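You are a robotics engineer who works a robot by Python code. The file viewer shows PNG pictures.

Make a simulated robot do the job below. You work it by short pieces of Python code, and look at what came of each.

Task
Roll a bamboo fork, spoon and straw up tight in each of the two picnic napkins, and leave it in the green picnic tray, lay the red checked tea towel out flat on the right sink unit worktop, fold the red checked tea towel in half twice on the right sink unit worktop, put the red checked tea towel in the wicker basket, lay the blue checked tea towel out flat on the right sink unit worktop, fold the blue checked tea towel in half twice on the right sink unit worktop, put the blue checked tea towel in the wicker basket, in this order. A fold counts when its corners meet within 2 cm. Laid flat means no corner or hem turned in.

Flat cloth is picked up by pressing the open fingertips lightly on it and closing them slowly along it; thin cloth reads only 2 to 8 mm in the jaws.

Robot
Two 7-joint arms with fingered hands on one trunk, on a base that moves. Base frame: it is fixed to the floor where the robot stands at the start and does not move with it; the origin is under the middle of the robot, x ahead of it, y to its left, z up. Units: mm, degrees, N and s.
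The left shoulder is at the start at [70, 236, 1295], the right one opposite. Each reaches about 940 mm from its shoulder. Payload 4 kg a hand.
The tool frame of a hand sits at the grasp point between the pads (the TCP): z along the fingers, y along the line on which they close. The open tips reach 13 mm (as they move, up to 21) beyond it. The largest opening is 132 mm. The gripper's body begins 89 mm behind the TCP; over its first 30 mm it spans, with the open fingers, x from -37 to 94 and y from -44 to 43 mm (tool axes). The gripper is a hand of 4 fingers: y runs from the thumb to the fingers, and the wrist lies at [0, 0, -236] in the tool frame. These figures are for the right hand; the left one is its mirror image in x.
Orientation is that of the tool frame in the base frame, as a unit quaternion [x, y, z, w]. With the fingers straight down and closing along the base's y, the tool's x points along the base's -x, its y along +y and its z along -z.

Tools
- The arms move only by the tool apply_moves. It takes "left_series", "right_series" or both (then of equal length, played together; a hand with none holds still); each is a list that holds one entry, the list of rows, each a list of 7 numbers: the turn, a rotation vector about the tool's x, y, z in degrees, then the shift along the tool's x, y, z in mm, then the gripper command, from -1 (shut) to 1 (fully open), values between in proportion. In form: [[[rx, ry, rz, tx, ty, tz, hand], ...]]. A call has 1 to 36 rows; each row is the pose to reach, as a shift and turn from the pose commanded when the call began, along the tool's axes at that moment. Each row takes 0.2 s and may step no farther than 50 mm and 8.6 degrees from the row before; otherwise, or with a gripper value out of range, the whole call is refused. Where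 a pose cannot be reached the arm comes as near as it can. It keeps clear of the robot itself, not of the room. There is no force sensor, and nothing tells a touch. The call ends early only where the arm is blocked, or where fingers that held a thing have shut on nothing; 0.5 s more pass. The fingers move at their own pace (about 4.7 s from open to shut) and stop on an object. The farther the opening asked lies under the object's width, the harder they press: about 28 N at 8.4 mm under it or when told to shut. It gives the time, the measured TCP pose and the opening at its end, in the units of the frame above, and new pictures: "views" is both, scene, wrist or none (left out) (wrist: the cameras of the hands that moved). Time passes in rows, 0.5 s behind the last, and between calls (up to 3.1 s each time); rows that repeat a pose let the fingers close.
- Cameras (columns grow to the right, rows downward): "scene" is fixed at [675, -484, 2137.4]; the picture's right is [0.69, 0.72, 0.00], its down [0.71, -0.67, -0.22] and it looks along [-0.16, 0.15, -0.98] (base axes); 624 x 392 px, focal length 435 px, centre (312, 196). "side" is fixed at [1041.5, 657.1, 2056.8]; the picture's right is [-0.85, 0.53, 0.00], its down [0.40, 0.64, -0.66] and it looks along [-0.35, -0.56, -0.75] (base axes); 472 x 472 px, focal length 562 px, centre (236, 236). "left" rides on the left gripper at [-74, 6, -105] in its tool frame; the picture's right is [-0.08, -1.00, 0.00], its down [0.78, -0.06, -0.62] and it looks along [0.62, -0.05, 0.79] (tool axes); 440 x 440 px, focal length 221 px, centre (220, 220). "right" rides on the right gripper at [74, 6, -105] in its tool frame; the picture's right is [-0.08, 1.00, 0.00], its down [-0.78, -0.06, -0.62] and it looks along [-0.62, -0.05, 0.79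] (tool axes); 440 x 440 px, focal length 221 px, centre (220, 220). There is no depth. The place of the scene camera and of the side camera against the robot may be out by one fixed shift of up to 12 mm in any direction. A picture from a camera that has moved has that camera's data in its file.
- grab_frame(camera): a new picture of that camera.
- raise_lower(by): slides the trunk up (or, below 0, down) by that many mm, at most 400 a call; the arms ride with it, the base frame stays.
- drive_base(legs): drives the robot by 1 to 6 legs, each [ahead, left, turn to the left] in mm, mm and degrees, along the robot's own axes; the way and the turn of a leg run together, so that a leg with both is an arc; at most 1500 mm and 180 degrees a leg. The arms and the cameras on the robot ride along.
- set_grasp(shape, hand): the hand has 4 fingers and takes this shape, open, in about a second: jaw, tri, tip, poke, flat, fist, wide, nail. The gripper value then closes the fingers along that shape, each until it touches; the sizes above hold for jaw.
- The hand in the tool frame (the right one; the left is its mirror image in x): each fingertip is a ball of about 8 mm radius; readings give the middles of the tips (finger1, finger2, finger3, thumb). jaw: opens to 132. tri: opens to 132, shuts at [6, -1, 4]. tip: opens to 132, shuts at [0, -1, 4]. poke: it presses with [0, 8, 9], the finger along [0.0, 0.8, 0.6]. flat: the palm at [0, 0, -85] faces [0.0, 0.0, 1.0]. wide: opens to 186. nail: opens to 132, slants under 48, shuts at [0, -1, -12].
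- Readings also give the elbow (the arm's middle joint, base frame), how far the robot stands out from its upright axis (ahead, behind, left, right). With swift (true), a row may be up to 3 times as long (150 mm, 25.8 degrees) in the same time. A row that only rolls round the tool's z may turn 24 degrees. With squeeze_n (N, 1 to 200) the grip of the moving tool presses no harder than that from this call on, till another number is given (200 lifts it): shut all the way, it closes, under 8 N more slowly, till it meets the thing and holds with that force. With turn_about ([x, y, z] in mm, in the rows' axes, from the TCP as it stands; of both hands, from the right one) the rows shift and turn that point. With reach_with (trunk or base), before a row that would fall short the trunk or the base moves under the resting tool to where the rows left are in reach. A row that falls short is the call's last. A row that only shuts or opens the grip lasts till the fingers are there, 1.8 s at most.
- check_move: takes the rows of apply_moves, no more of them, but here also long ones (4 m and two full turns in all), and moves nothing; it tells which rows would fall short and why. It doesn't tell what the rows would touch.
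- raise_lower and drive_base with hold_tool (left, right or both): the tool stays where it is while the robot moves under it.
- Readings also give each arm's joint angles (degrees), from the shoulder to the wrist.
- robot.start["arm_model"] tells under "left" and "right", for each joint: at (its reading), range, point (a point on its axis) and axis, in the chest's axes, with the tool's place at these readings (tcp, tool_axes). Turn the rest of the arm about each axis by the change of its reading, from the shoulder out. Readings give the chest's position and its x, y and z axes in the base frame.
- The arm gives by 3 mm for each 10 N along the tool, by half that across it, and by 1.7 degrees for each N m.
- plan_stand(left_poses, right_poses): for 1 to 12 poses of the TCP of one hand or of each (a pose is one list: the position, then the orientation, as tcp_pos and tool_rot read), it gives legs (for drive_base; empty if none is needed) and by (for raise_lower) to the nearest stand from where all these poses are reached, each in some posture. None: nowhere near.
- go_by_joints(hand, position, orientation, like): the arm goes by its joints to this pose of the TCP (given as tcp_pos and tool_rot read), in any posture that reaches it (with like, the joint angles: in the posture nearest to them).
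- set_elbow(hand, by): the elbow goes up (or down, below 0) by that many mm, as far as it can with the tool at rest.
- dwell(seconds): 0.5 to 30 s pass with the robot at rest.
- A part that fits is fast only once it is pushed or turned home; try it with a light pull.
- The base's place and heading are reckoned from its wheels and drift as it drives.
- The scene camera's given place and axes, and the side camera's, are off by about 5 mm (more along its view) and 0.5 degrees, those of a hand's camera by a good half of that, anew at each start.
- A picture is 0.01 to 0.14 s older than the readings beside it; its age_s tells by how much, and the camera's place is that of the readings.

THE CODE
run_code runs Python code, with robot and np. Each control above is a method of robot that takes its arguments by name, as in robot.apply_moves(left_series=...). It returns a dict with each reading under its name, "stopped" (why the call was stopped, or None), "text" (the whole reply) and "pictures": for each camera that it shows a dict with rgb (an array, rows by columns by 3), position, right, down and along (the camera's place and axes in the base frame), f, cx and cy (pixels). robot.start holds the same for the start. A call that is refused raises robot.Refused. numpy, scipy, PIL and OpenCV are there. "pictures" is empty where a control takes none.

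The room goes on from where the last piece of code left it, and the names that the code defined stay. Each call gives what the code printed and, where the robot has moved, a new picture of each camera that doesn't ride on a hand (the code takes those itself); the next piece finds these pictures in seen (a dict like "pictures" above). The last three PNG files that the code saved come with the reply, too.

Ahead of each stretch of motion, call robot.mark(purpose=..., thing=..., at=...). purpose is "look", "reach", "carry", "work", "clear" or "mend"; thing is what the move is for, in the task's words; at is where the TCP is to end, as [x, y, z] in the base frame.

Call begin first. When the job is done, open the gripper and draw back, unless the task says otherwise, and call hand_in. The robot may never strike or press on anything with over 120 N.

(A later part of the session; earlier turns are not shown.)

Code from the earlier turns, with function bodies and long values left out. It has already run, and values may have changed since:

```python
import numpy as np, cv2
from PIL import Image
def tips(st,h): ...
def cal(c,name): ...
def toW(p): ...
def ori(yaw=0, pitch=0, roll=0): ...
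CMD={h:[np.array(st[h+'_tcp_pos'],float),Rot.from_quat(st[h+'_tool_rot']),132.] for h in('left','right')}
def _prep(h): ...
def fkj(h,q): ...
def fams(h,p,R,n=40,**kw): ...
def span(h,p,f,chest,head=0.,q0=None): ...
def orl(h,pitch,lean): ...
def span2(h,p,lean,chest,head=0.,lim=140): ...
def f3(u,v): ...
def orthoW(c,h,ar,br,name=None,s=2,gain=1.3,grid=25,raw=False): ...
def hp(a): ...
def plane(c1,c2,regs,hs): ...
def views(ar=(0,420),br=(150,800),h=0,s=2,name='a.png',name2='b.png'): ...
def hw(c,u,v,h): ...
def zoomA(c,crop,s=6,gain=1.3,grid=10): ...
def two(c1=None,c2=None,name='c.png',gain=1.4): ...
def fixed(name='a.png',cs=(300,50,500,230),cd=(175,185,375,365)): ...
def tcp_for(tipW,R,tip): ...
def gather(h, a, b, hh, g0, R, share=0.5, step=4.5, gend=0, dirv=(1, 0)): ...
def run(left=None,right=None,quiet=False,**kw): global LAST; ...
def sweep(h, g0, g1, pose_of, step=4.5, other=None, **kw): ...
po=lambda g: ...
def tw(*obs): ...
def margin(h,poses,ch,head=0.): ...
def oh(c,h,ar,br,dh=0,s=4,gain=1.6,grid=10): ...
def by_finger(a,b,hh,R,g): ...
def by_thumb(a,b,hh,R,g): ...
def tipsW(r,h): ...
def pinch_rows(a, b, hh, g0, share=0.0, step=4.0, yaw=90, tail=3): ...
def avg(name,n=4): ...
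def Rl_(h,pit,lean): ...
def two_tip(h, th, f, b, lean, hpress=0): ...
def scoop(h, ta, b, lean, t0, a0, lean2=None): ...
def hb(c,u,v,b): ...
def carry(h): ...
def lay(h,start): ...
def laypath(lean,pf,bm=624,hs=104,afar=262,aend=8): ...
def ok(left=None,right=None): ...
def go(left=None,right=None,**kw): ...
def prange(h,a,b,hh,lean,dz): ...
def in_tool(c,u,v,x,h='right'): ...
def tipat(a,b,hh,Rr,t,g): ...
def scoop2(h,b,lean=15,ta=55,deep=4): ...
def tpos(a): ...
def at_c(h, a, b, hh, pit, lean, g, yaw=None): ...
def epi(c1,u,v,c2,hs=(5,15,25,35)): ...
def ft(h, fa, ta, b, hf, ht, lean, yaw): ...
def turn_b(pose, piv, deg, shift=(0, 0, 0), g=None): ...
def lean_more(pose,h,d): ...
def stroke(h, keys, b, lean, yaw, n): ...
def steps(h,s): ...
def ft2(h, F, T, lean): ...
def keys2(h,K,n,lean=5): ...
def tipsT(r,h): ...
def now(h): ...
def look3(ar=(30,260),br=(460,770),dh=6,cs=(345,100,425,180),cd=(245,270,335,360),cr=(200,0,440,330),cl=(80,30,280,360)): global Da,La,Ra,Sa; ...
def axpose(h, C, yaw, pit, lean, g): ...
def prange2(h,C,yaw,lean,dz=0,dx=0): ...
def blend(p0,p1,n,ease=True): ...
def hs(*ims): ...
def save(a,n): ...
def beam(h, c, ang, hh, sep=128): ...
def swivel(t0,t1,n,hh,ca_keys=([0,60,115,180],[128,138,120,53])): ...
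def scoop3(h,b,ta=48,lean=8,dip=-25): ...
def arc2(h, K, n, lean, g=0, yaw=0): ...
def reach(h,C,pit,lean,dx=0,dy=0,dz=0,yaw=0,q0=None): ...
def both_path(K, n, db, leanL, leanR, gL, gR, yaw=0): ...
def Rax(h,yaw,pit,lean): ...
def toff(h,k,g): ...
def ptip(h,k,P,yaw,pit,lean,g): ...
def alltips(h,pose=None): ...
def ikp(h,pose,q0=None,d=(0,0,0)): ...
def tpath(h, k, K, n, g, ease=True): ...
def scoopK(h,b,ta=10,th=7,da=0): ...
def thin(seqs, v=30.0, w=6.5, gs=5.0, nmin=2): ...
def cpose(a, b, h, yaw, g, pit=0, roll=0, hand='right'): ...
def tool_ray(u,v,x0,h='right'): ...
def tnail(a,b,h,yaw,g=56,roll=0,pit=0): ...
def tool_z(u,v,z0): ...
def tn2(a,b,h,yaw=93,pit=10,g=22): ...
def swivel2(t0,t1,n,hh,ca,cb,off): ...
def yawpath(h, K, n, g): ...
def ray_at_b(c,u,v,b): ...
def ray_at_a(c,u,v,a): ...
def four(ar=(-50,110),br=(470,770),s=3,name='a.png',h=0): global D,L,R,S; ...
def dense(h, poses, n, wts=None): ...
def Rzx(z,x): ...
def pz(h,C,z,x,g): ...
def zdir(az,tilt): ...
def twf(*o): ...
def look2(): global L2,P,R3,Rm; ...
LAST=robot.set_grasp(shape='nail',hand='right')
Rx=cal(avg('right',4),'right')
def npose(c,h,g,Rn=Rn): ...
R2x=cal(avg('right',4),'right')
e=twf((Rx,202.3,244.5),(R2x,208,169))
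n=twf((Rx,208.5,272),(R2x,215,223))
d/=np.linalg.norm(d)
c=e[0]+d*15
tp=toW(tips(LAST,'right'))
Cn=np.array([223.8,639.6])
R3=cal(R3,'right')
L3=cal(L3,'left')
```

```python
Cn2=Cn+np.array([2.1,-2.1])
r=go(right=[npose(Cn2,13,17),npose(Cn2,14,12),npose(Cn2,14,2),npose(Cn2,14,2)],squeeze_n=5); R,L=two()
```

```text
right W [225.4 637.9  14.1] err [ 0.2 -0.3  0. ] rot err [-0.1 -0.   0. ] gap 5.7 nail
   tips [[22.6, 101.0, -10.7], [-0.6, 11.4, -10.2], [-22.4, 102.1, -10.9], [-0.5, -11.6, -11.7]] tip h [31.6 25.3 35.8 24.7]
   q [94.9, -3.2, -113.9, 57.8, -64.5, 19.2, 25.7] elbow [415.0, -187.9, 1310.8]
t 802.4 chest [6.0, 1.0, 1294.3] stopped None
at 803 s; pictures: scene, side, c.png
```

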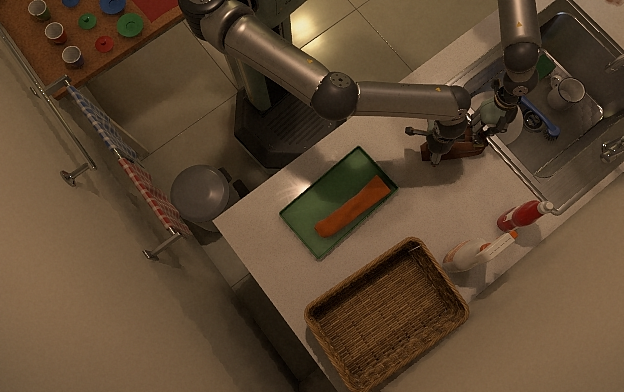

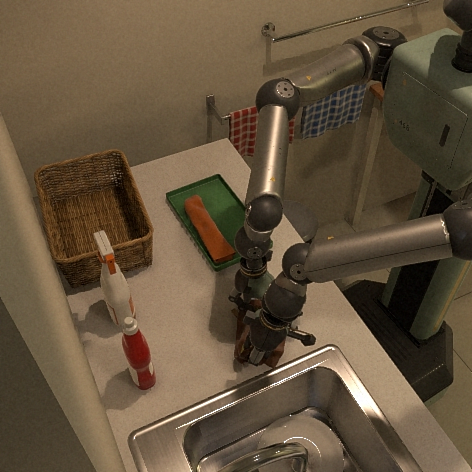

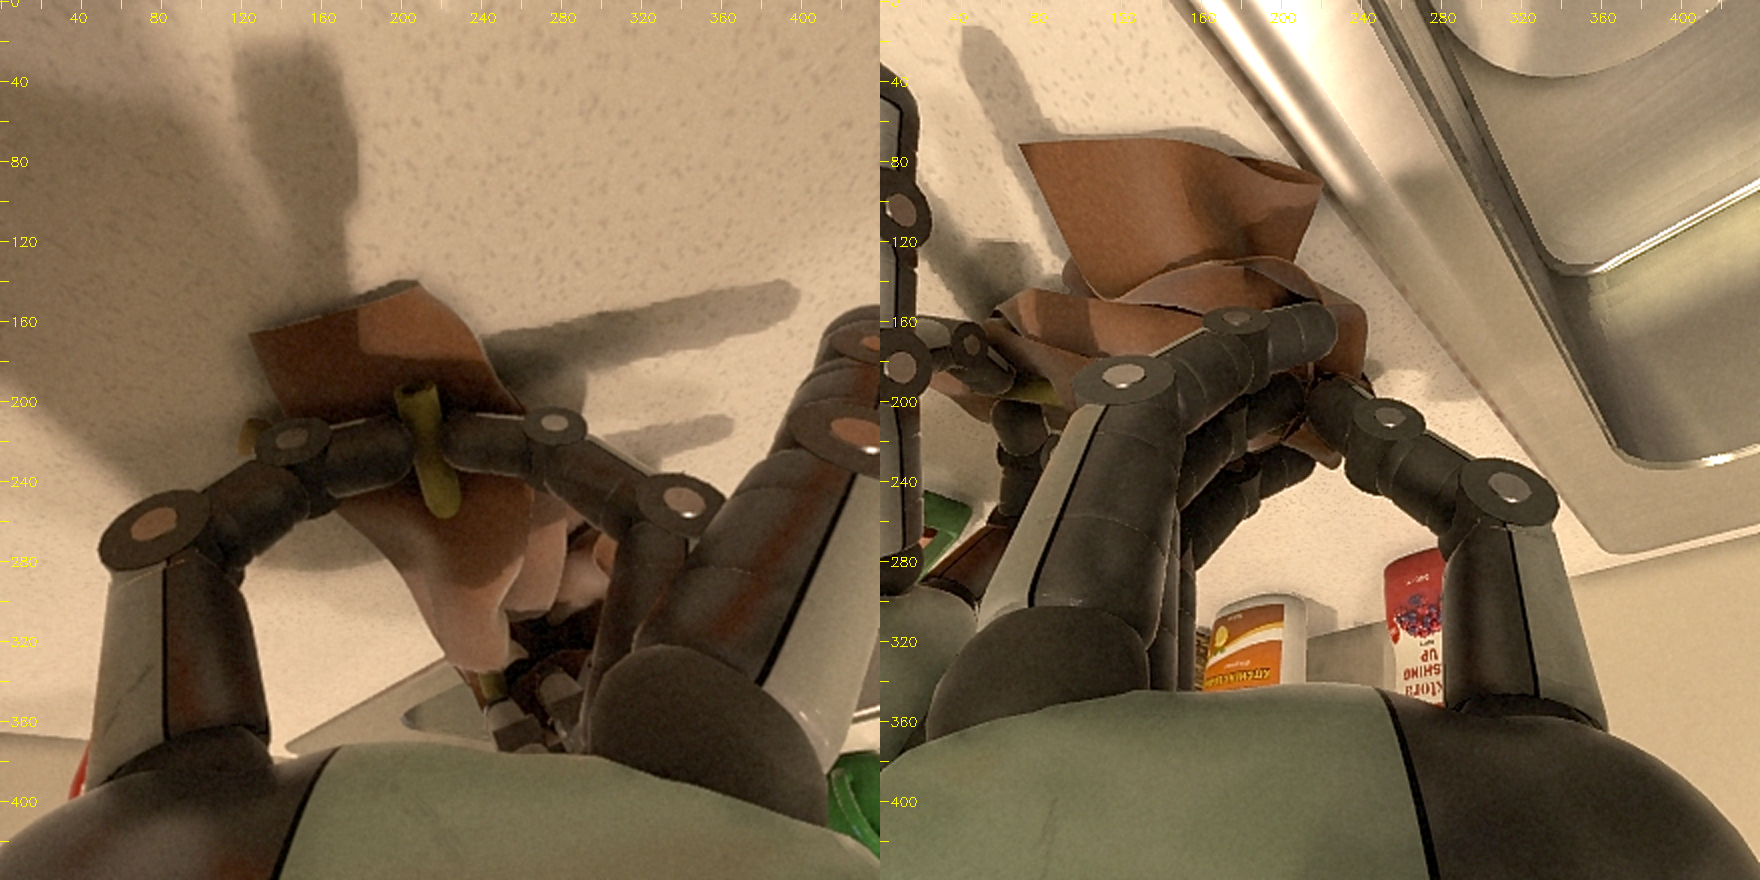

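```python
dd=np.array([-0.70,-0.715])
r=go(right=[npose(Cn2+dd*s_,h,2) for s_,h in((2,16),(7,18),(15,19),(25,19),(37,19),(50,19))]); R,L=two()
```

```text
right W [190.5 602.   18.8] err [ 0.4 -0.4 -0.3] rot err [-0.2 -0.2  0. ] gap 5.3 nail
   tips [[23.0, 81.4, 0.8], [0.1, 10.2, -11.4], [-23.6, 81.7, 0.3], [0.2, -12.8, -13.2]] tip h [23.2 31.  27.9 30.7]
   q [97.1, 6.6, -112.0, 76.1, -63.7, 13.3, 32.4] elbow [417.1, -247.1, 1325.0]
t 807.2 chest [6.0, 0.8, 1293.4] stopped None
at 807 s; pictures: scene, side, c.png
```

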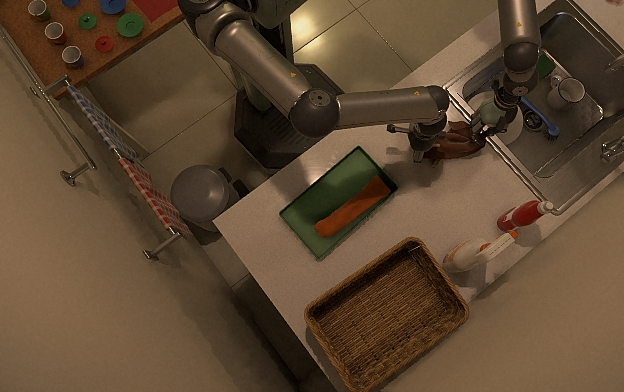

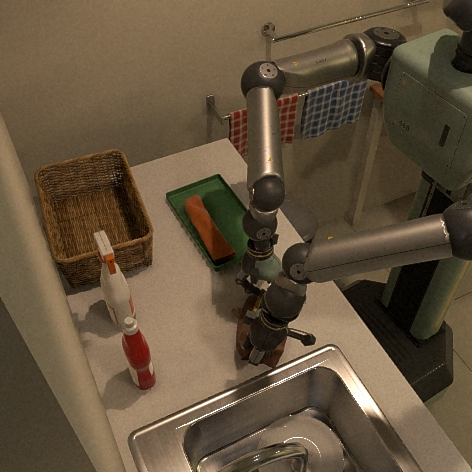

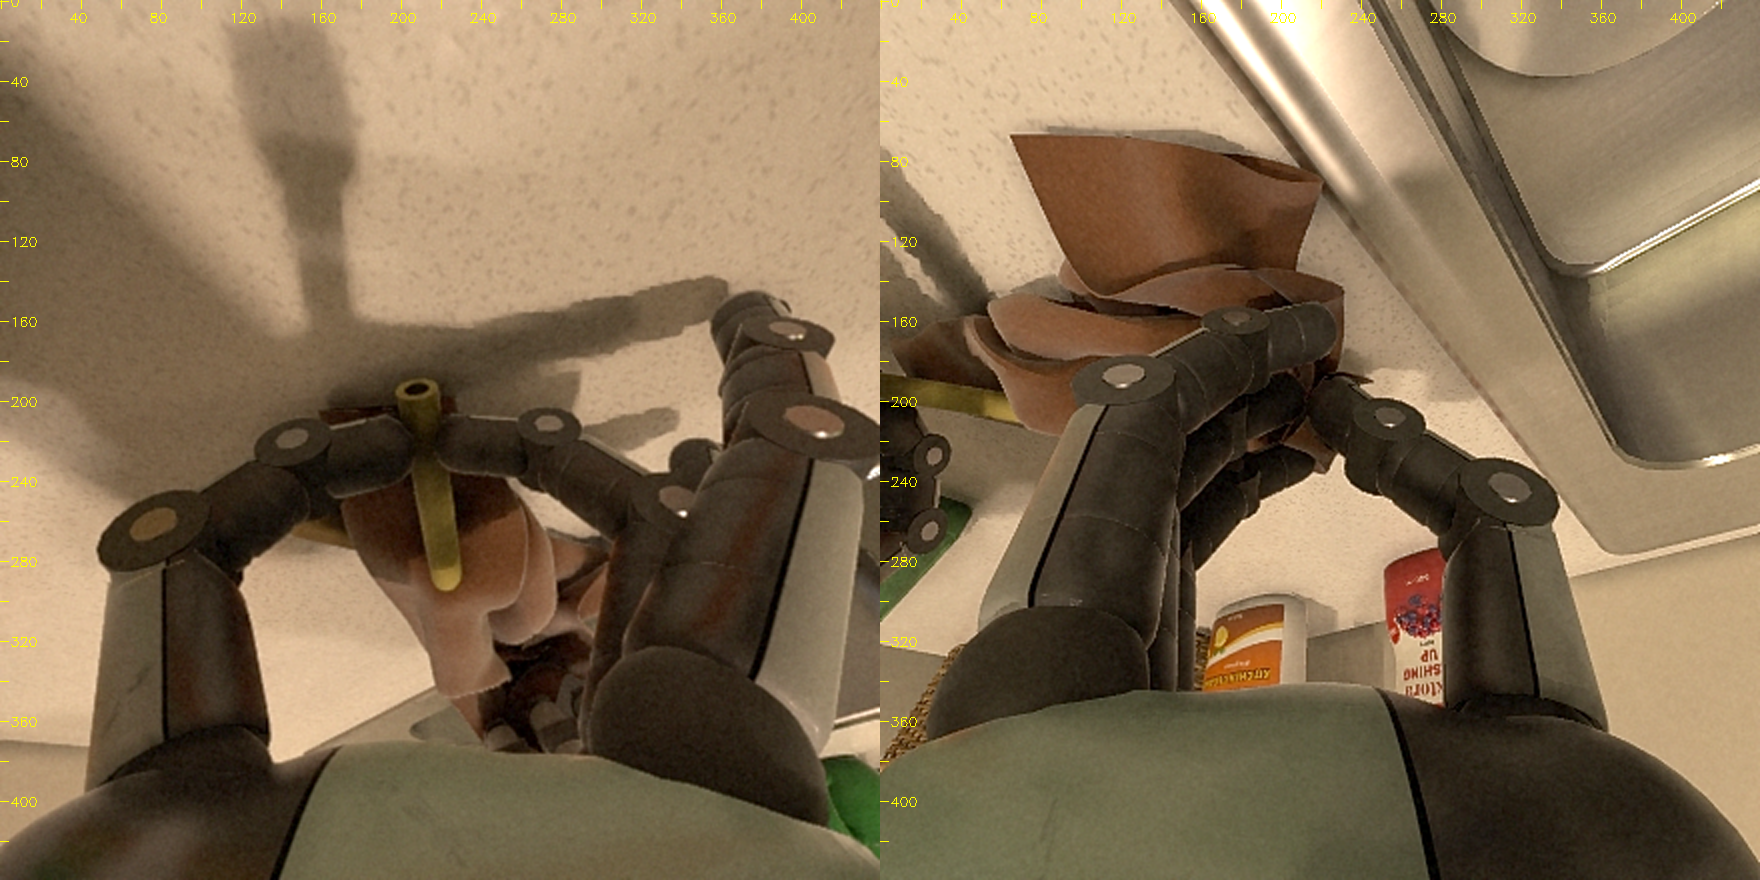

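```python
c0=Cn2+dd*50
s=[npose(c0+dd*s_,h,2) for s_,h in((10,19),(24,19.5),(40,20.5),(57,22),(74,24),(90,26),(104,28),(112,29))]
r=go(right=s); R,L=two(); S,D=fixed(cs=(360,70,510,200),cd=(200,240,340,370))
```

```text
right W [112.2 520.9  29.1] err [ 0.4 -1.5  0. ] rot err [-0.1 -0.3  0. ] gap 5.1 nail
   tips [[23.0, 81.4, 0.8], [0.1, 10.2, -11.4], [-23.6, 81.7, 0.3], [0.0, -12.0, -13.1]] tip h [33.4 41.3 38.2 41. ]
   q [98.8, 23.9, -109.3, 104.8, -65.5, 4.0, 41.4] elbow [397.1, -349.0, 1334.1]
t 810.3 chest [5.4, 0.0, 1293.5] stopped None
at 810 s; pictures: scene, side, c.png, a.png
```

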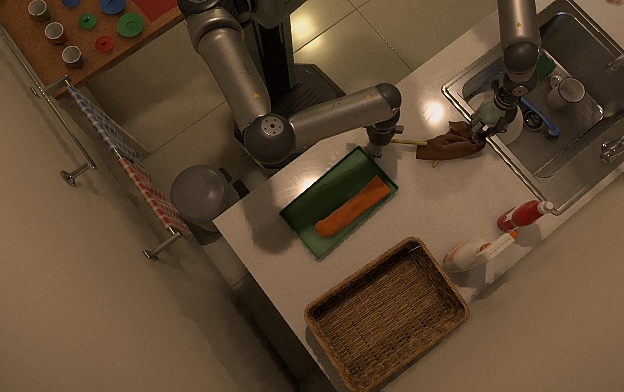

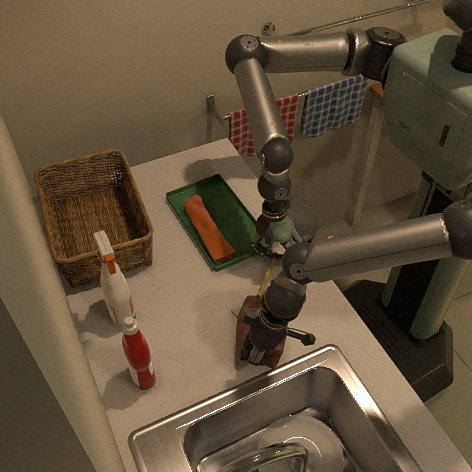

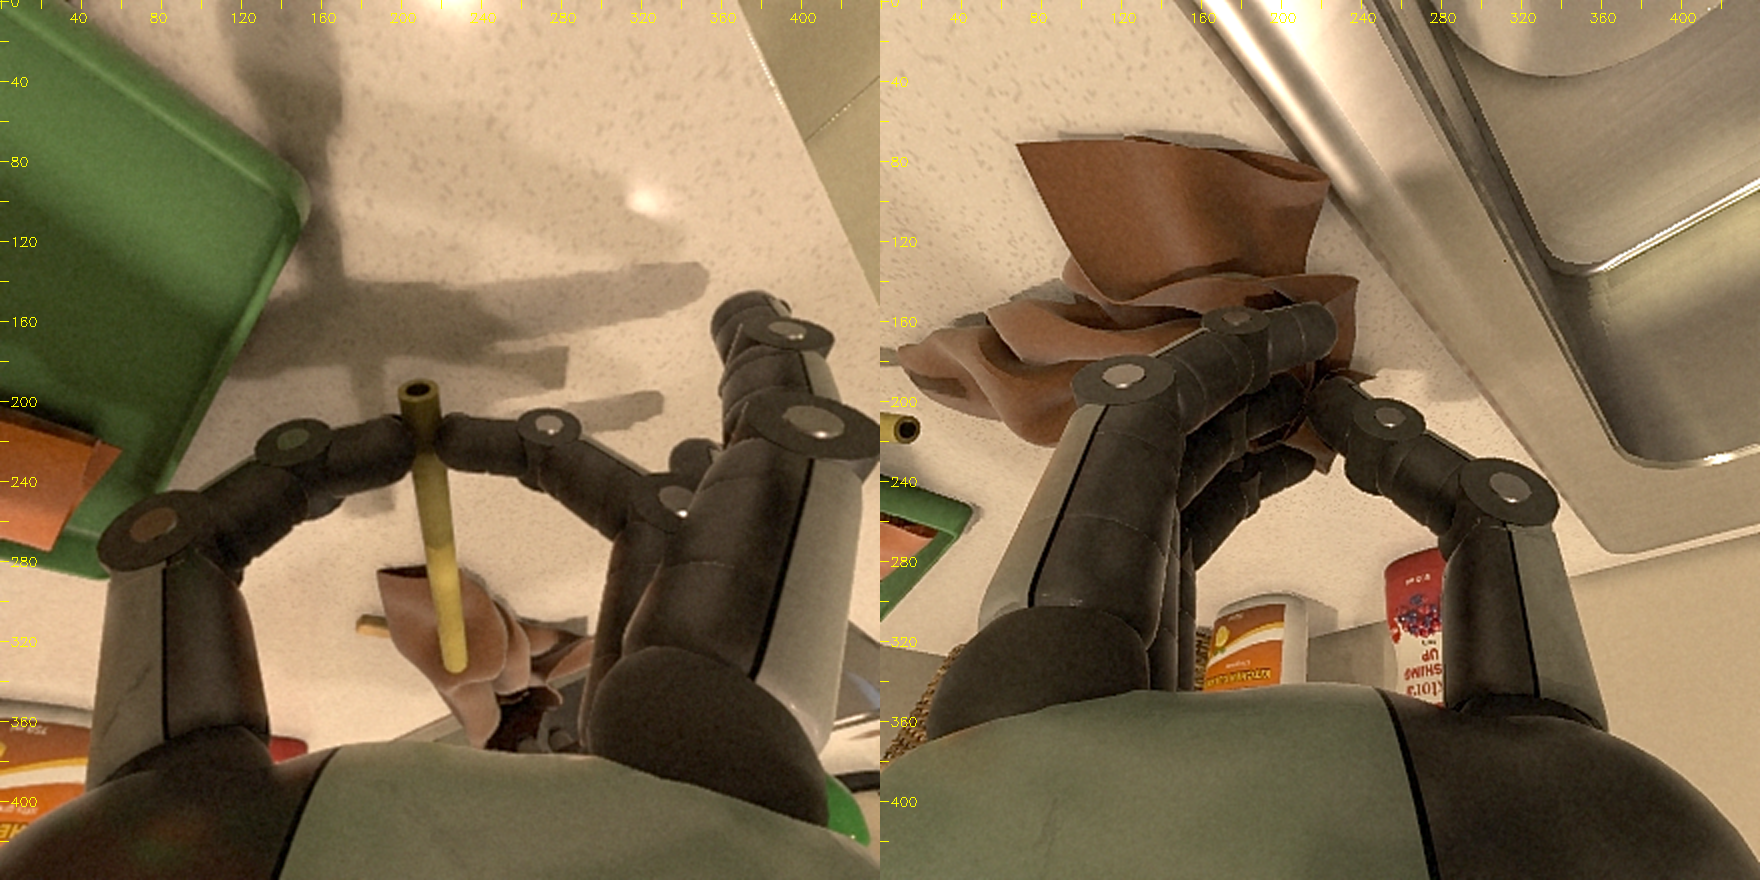

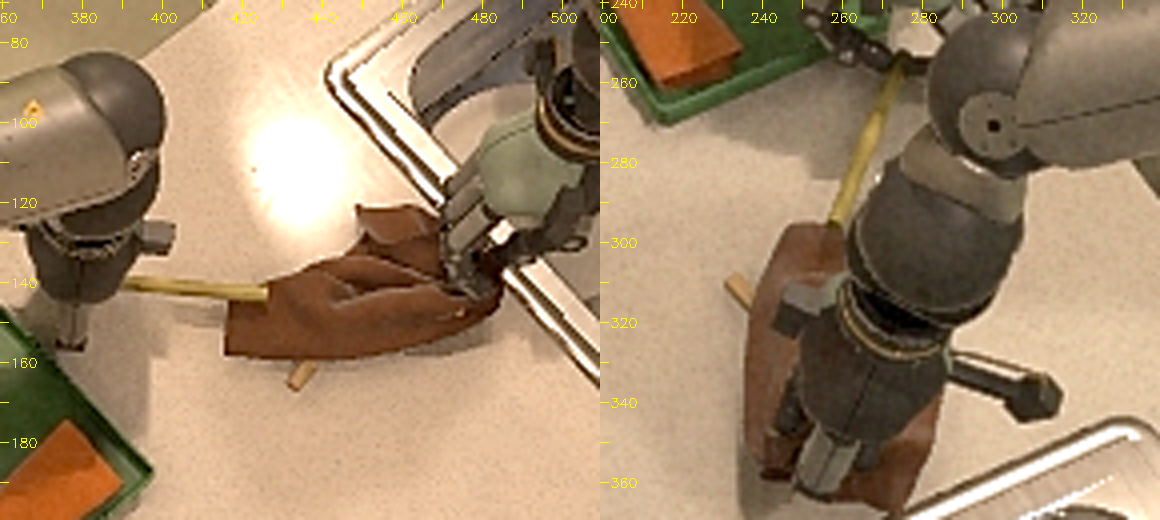

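```python
Rp=ori(88,0,-4)
sR=dense('right',[npose((135,512),50,2,ori(55,0,-7)),npose((220,503),50,2,ori(78,0,-6)),npose((285,508),26,2,Rp),npose((292,510),4,2,Rp)],200)
print(ikp('right',sR[-1]))
t=thin({'right':sR},v=25,w=6)
t['right']+=[npose((292,510),3.3,7,Rp),npose((292,510),3.3,13,Rp),npose((292,510),3.3,18,Rp),npose((292,510),10,20,Rp),npose((288,512),30,20,Rp)]
robot.mark(purpose='mend',thing='bamboo straw',at=list(map(float,sR[-1][0])))
r=go(**t); R,L=two(); S,D=fixed(cs=(380,90,510,220),cd=(190,240,320,370))
```

```text
(0.0, 15, array([  92.,    4., -115.,   47.,  -69.,   21.,  -37.]))
right W [287.4 511.2  30. ] err [ 0.4 -0.9 -0. ] rot err [ 0.3  0.  -0.1] gap 19.1 nail
   tips [[23.1, 102.9, -12.1], [0.3, 18.1, -11.2], [-23.2, 100.1, -10.8], [0.3, -19.1, -13.1]] tip h [40.2 41.1 42.1 43.1]
   q [100.1, 5.5, -124.8, 57.4, -61.6, 27.8, -26.0] elbow [416.0, -243.1, 1338.0]
t 814.8 chest [5.7, 0.3, 1294.2] stopped None
at 815 s; pictures: scene, side, c.png, a.png
```

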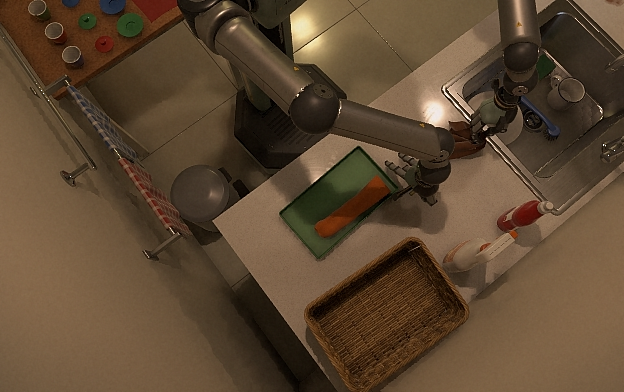

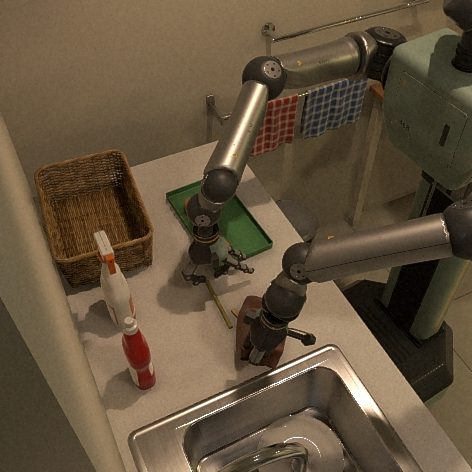

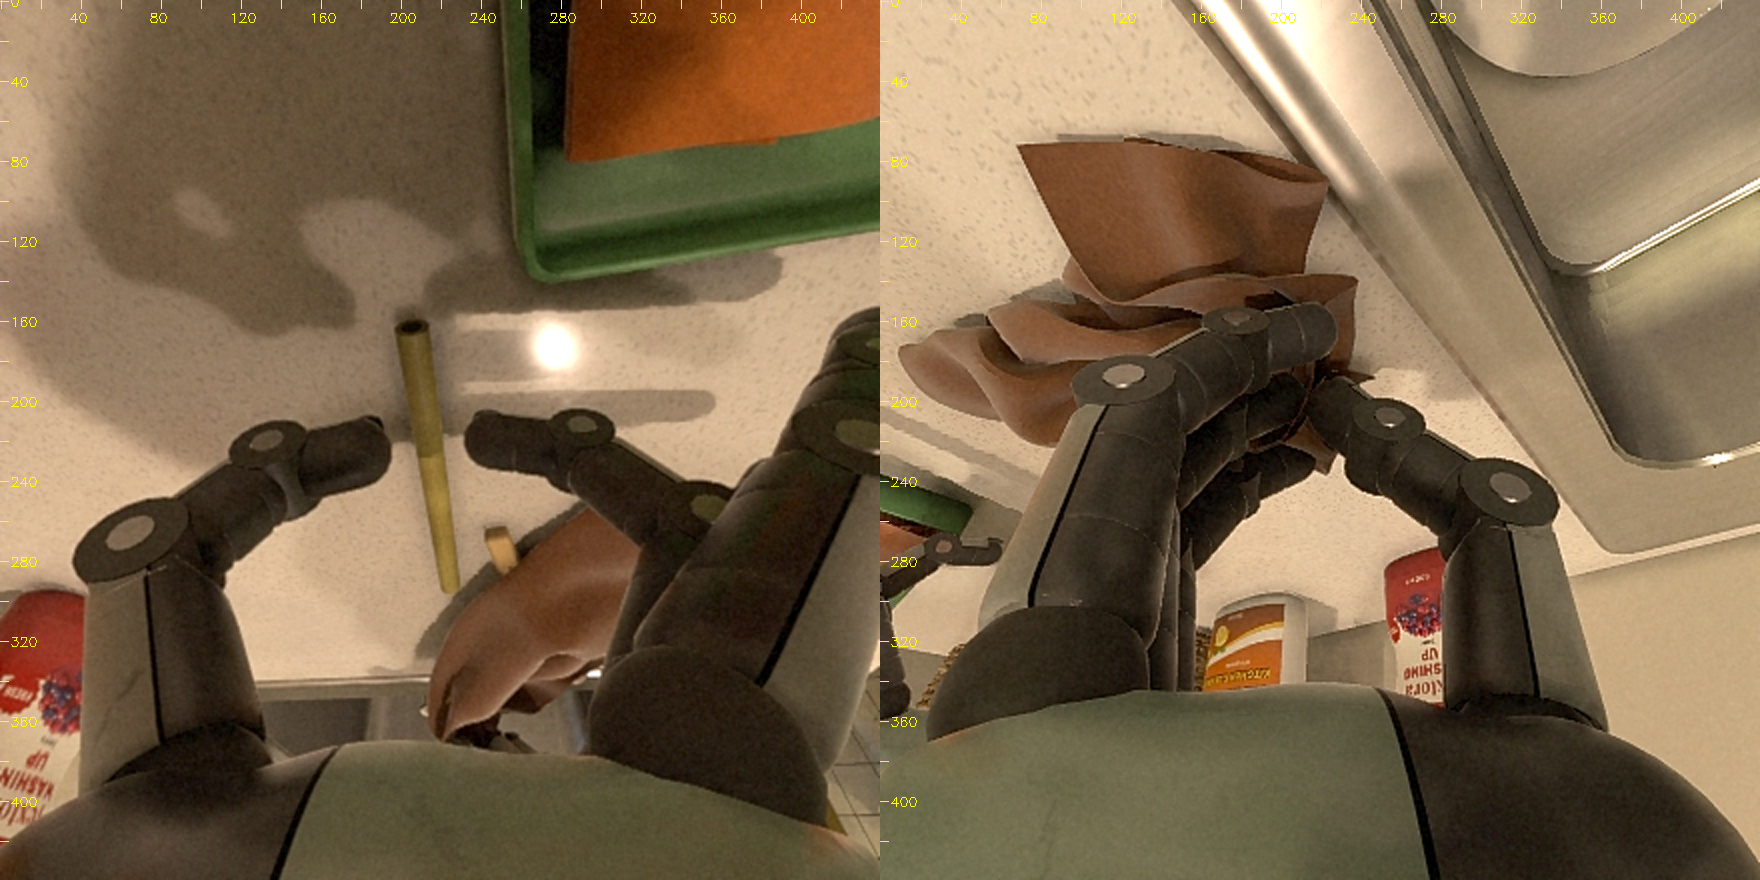

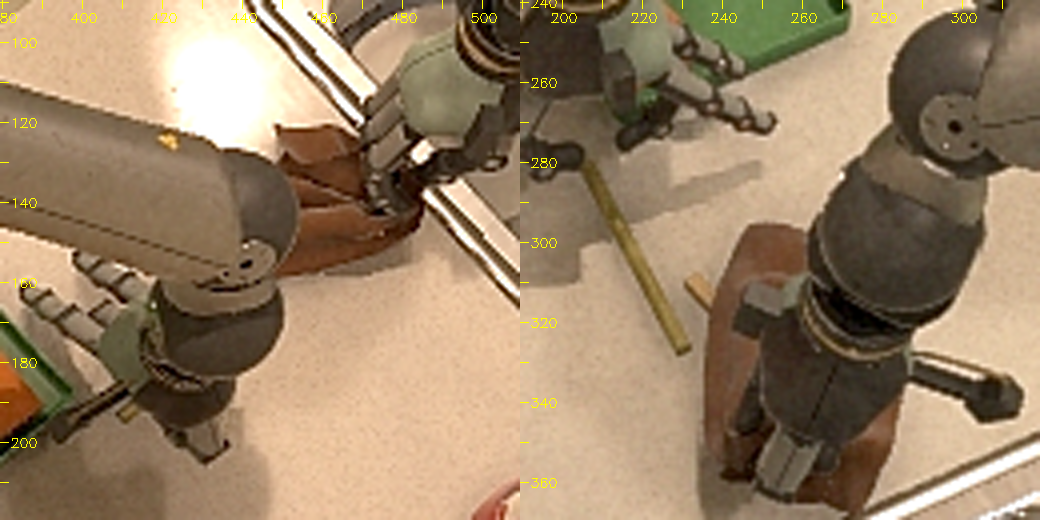

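```python
Sx=cal(avg('scene',6),'scene'); Rx=cal(avg('right',4),'right')
tine=twf((Sx,474.5,147.5),(Rx,211,355)); print('tine',tine)
Rq=ori(52,0,-4)
sR=dense('right',[npose((255,545),52,12,ori(72,0,-5)),npose((214,612),42,3,Rq)],100)
t=thin({'right':sR},v=25,w=7)
robot.mark(purpose='mend',thing='bamboo fork',at=list(map(float,sR[-1][0])))
r=go(**t); R,L=two(gain=1.9)
```

```text
tine (array([311. , 711.6,  49.4]), [8.5, 8.5])
right W [213.1 612.4  42.2] err [-0.1 -0.2  0.2] rot err [0.1 0.2 0. ] gap 6.2 nail
   tips [[23.5, 100.0, -10.0], [-0.5, 9.7, -10.9], [-23.1, 102.5, -10.2], [0.2, -12.9, -12.9]] tip h [55.  53.5 57.8 54.5]
   q [97.8, 0.4, -110.8, 64.6, -70.4, 16.8, 19.9] elbow [416.1, -208.0, 1330.9]
t 816.5 chest [6.3, 1.6, 1294.6] stopped None
at 816 s; pictures: scene, side, c.png
```

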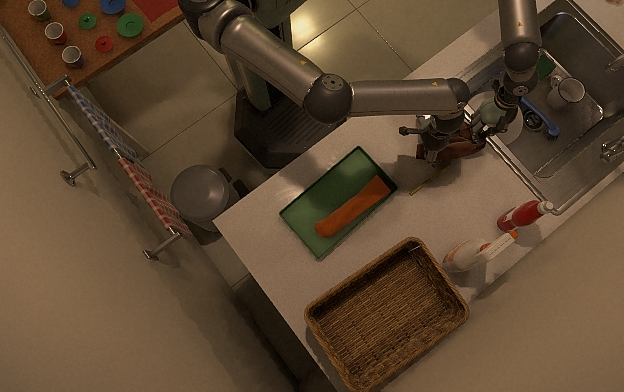

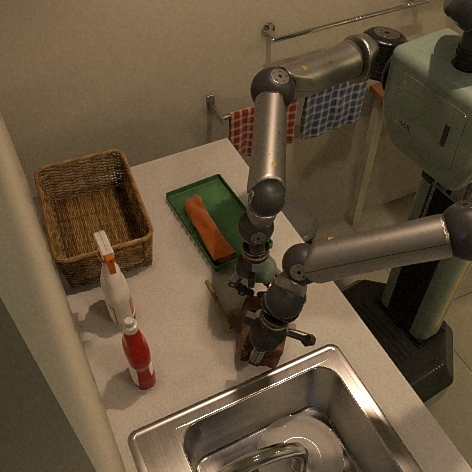

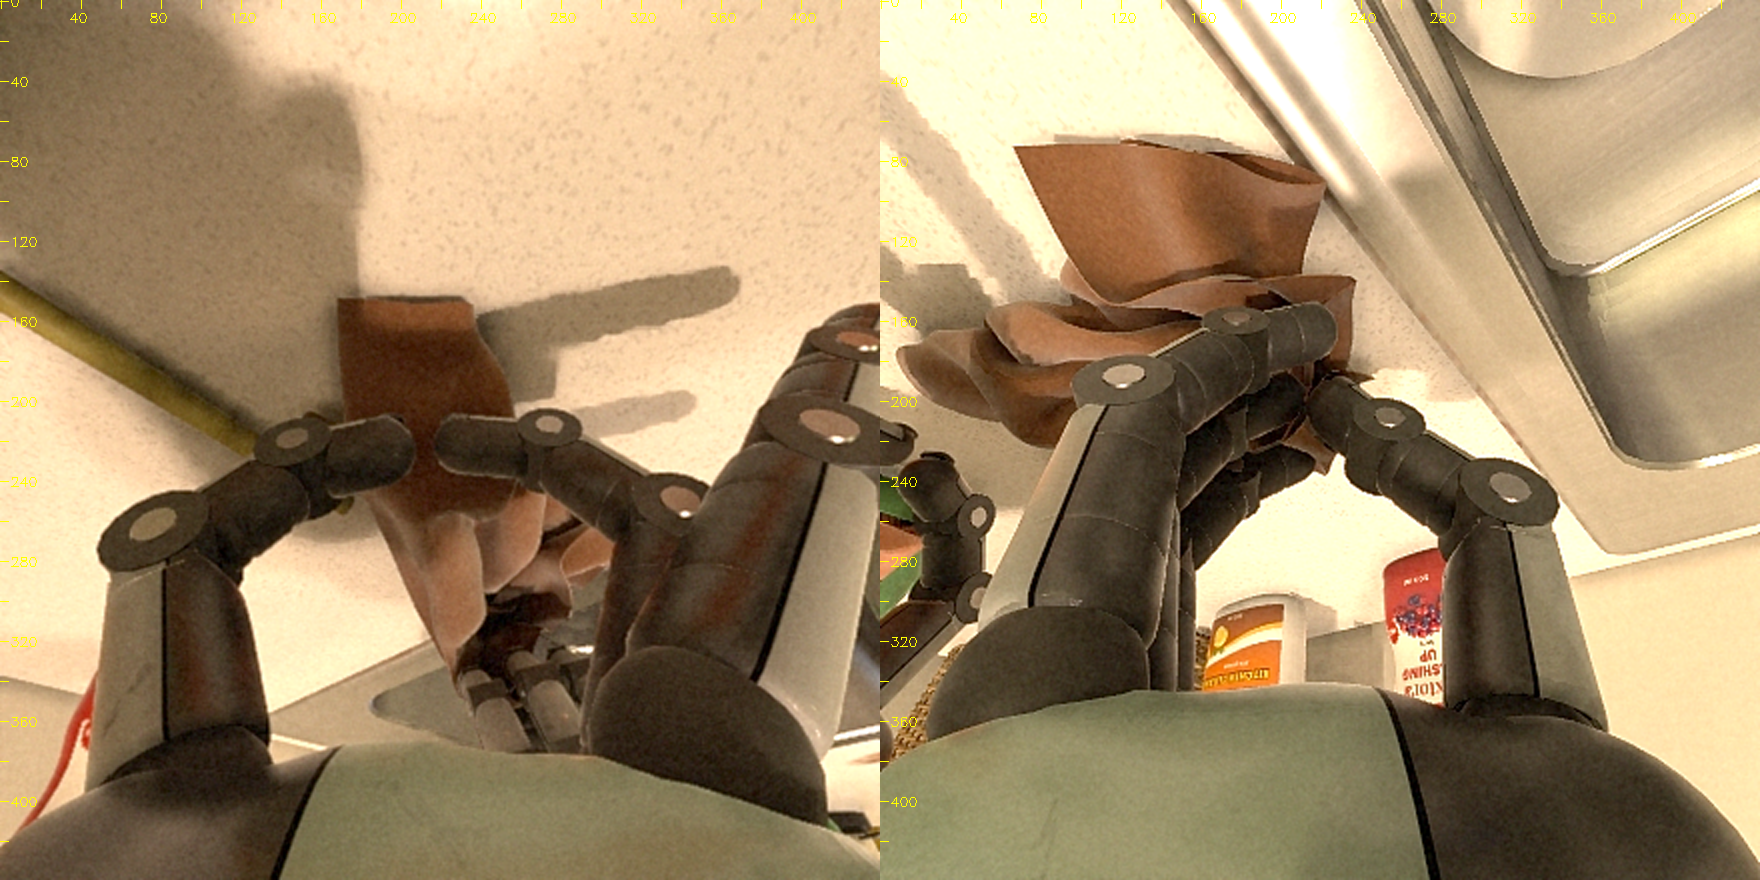

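```python
Rx=cal(avg('right',3),'right'); print(hw(Rx,168,149,8),hw(Rx,234,152,8),hw(Rx,213,150,8))
cP=(229.5,632)
sR=[npose((221,621),36,3,Rq),npose((228,630),26,3,Rq),npose(cP,17,3,Rq),npose(cP,11,3,Rq),npose(cP,8,3,Rq),npose(cP,7,3,Rq)]
r=go(right=sR)
p0=CMD['left']; sL=[axpose('left',(286+0.55*s_,752+0.8*s_,54+0.3*s_),45,0,12,0) for s_ in(5,12,19,25,29)]
r=go(left=sL); R,L=two(gain=1.7); S,D=fixed(cs=(400,90,510,200),cd=(210,280,320,390))
```

```text
[220.1 577.1   8. ] [191.  607.9   8. ] [199.9 597.5   8. ]
right W [229.2 632.7  11.1] err [0.4 0.1 4.1] rot err [-0.1 -0.2 -0.1] gap 3.3 nail
   tips [[23.6, 97.4, -6.9], [0.4, 6.4, -13.2], [-22.7, 95.4, -5.3], [-0.3, -11.7, -11.8]] tip h [21.  24.5 22.  22.4]
   q [93.9, -6.2, -114.3, 52.4, -68.1, 19.4, 15.5] elbow [412.1, -170.1, 1305.1]
t 818.2 chest [4.8, 1.1, 1294.6] stopped None
left W [300.2 774.5  65.3] err [-0.4 -0.7  0.2] rot err [ 0.1  0.2 -0.1] gap 2.4 jaw
   tips [[-22.9, 4.7, 3.5], [-0.5, 12.2, 5.9], [23.2, 7.0, 3.4], [0.4, -6.1, 1.8]] tip h [57.  59.4 66.9 63.6]
   q [104.5, 20.9, -125.6, 64.1, -54.3, 25.8, -0.9] elbow [398.1, 334.9, 1359.9]
t 819.8 chest [4.7, 0.8, 1294.1] stopped None
at 821 s; pictures: scene, side, c.png, a.png
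```

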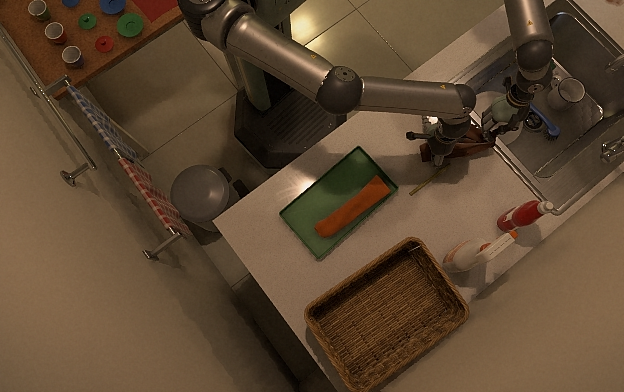

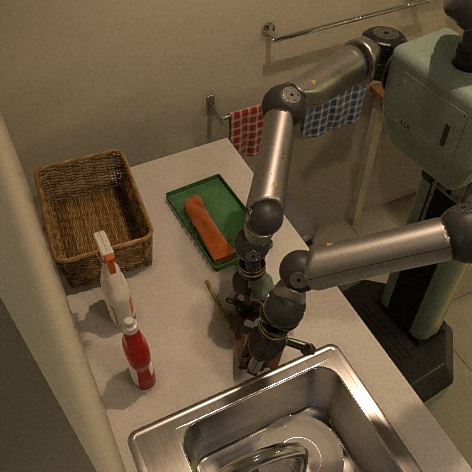

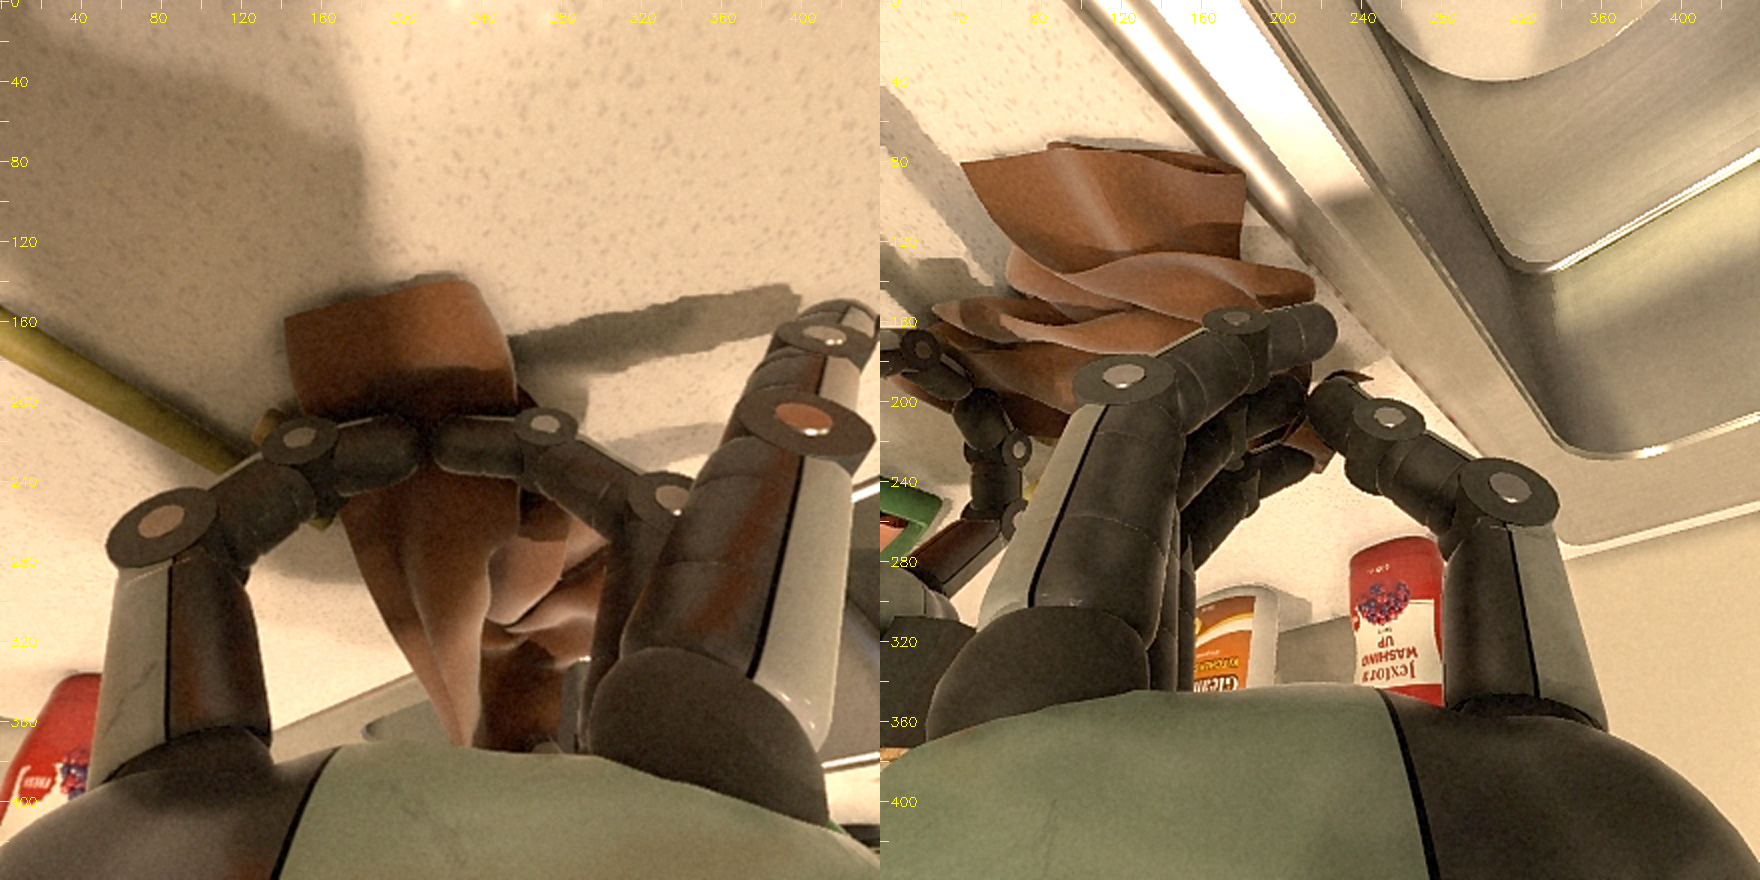

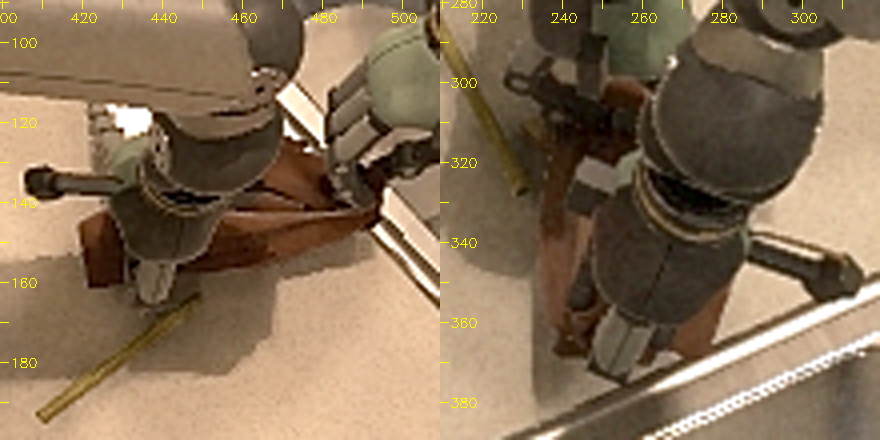

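```python
Image.fromarray(np.hstack([zoomA(avg('scene',8),(440,120,505,170),14,1.8),zoomA(avg('right',6),(165,270,265,370),7,2.2)])).save('b.png')
```

```text
at 826 s; pictures: b.png
```

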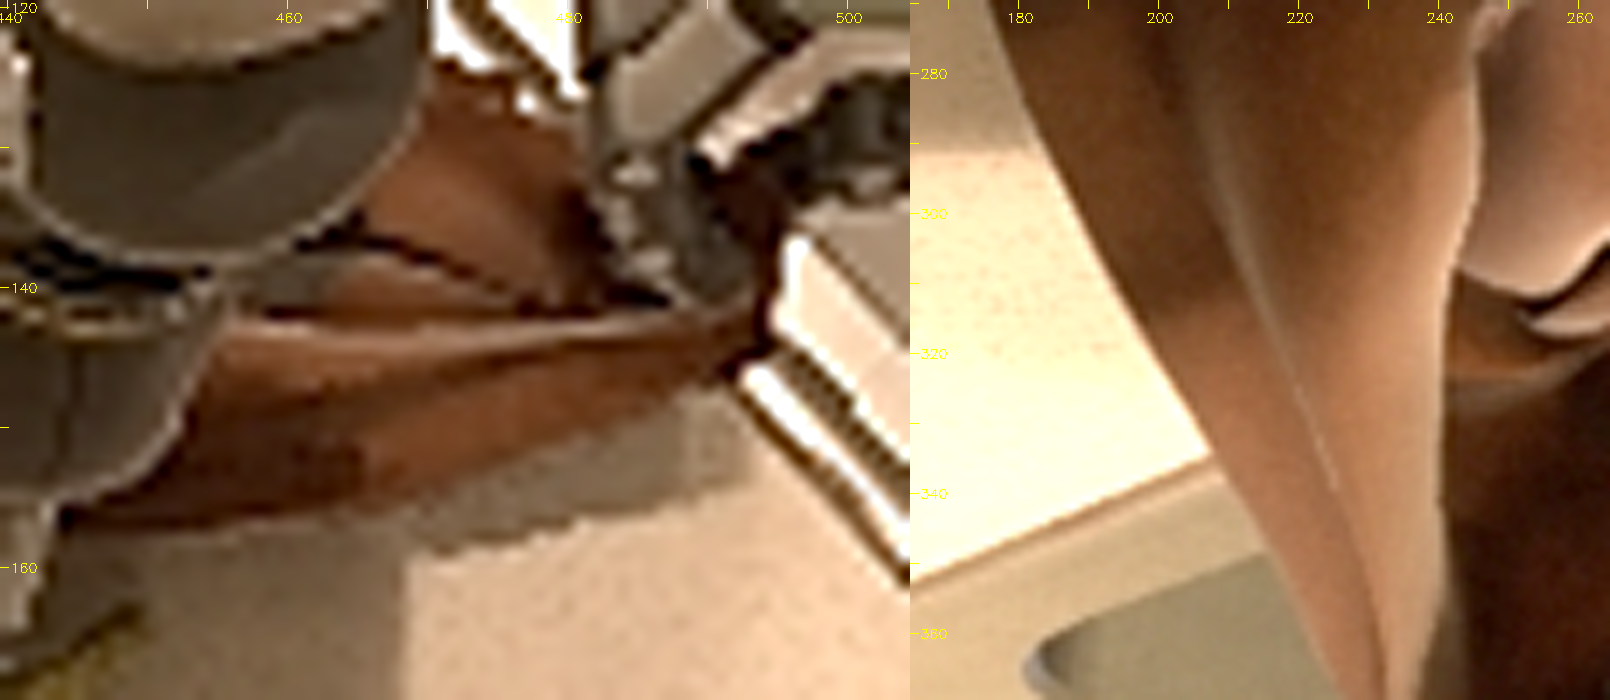

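```python
sR=dense('right',[npose((229,630),22,8,Rq),npose((215,590),60,16,ori(62,0,-5)),npose((200,520),85,20,ori(85,0,-7))],200,wts=[2,3,5])
sL=dense('left',[axpose('left',(298,772,68),45,0,12,0),axpose('left',(262,742,130),40,0,10,0),axpose('left',(200,712,200),30,0,8,0),axpose('left',(150,700,235),20,0,8,0)],200,wts=[2,3,3,2])
t=thin({'left':sL,'right':sR},v=16,w=7)
robot.mark(purpose='mend',thing='brown picnic napkin',at=list(map(float,sL[-1][0])))
r=go(**t); R,L=two(gain=1.5); S,D=fixed(cs=(370,50,510,200),cd=(200,220,350,370))
```

```text
left W [148.5 700.  237.7] err [-0.3 -0.2  0.2] rot err [ 0.1  0.1 -0.2] gap 0.0 jaw
   tips [[-22.6, 3.5, 3.4], [-0.5, 12.2, 5.9], [23.2, 7.0, 3.4], [0.3, -5.3, 2.8]] tip h [231.1 231.8 237.6 235. ]
   q [128.2, 28.5, -116.4, 99.0, -69.0, 32.3, -4.7] elbow [328.9, 377.0, 1481.1]
right W [199.2 519.6  85.2] err [ 0.2 -0.5  0.2] rot err [ 0.   0.1 -0.2] gap 18.3 nail
   tips [[22.7, 102.5, -12.0], [0.2, 17.2, -10.3], [-22.3, 101.8, -11.9], [-0.5, -19.1, -11.6]] tip h [ 95.4  95.6 100.7  96.6]
   q [106.6, 18.6, -113.9, 87.1, -65.2, 18.3, -9.6] elbow [398.0, -319.1, 1379.0]
t 830.4 chest [5.3, 0.5, 1294.3] stopped None
at 832 s; pictures: scene, side, c.png, a.png
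```

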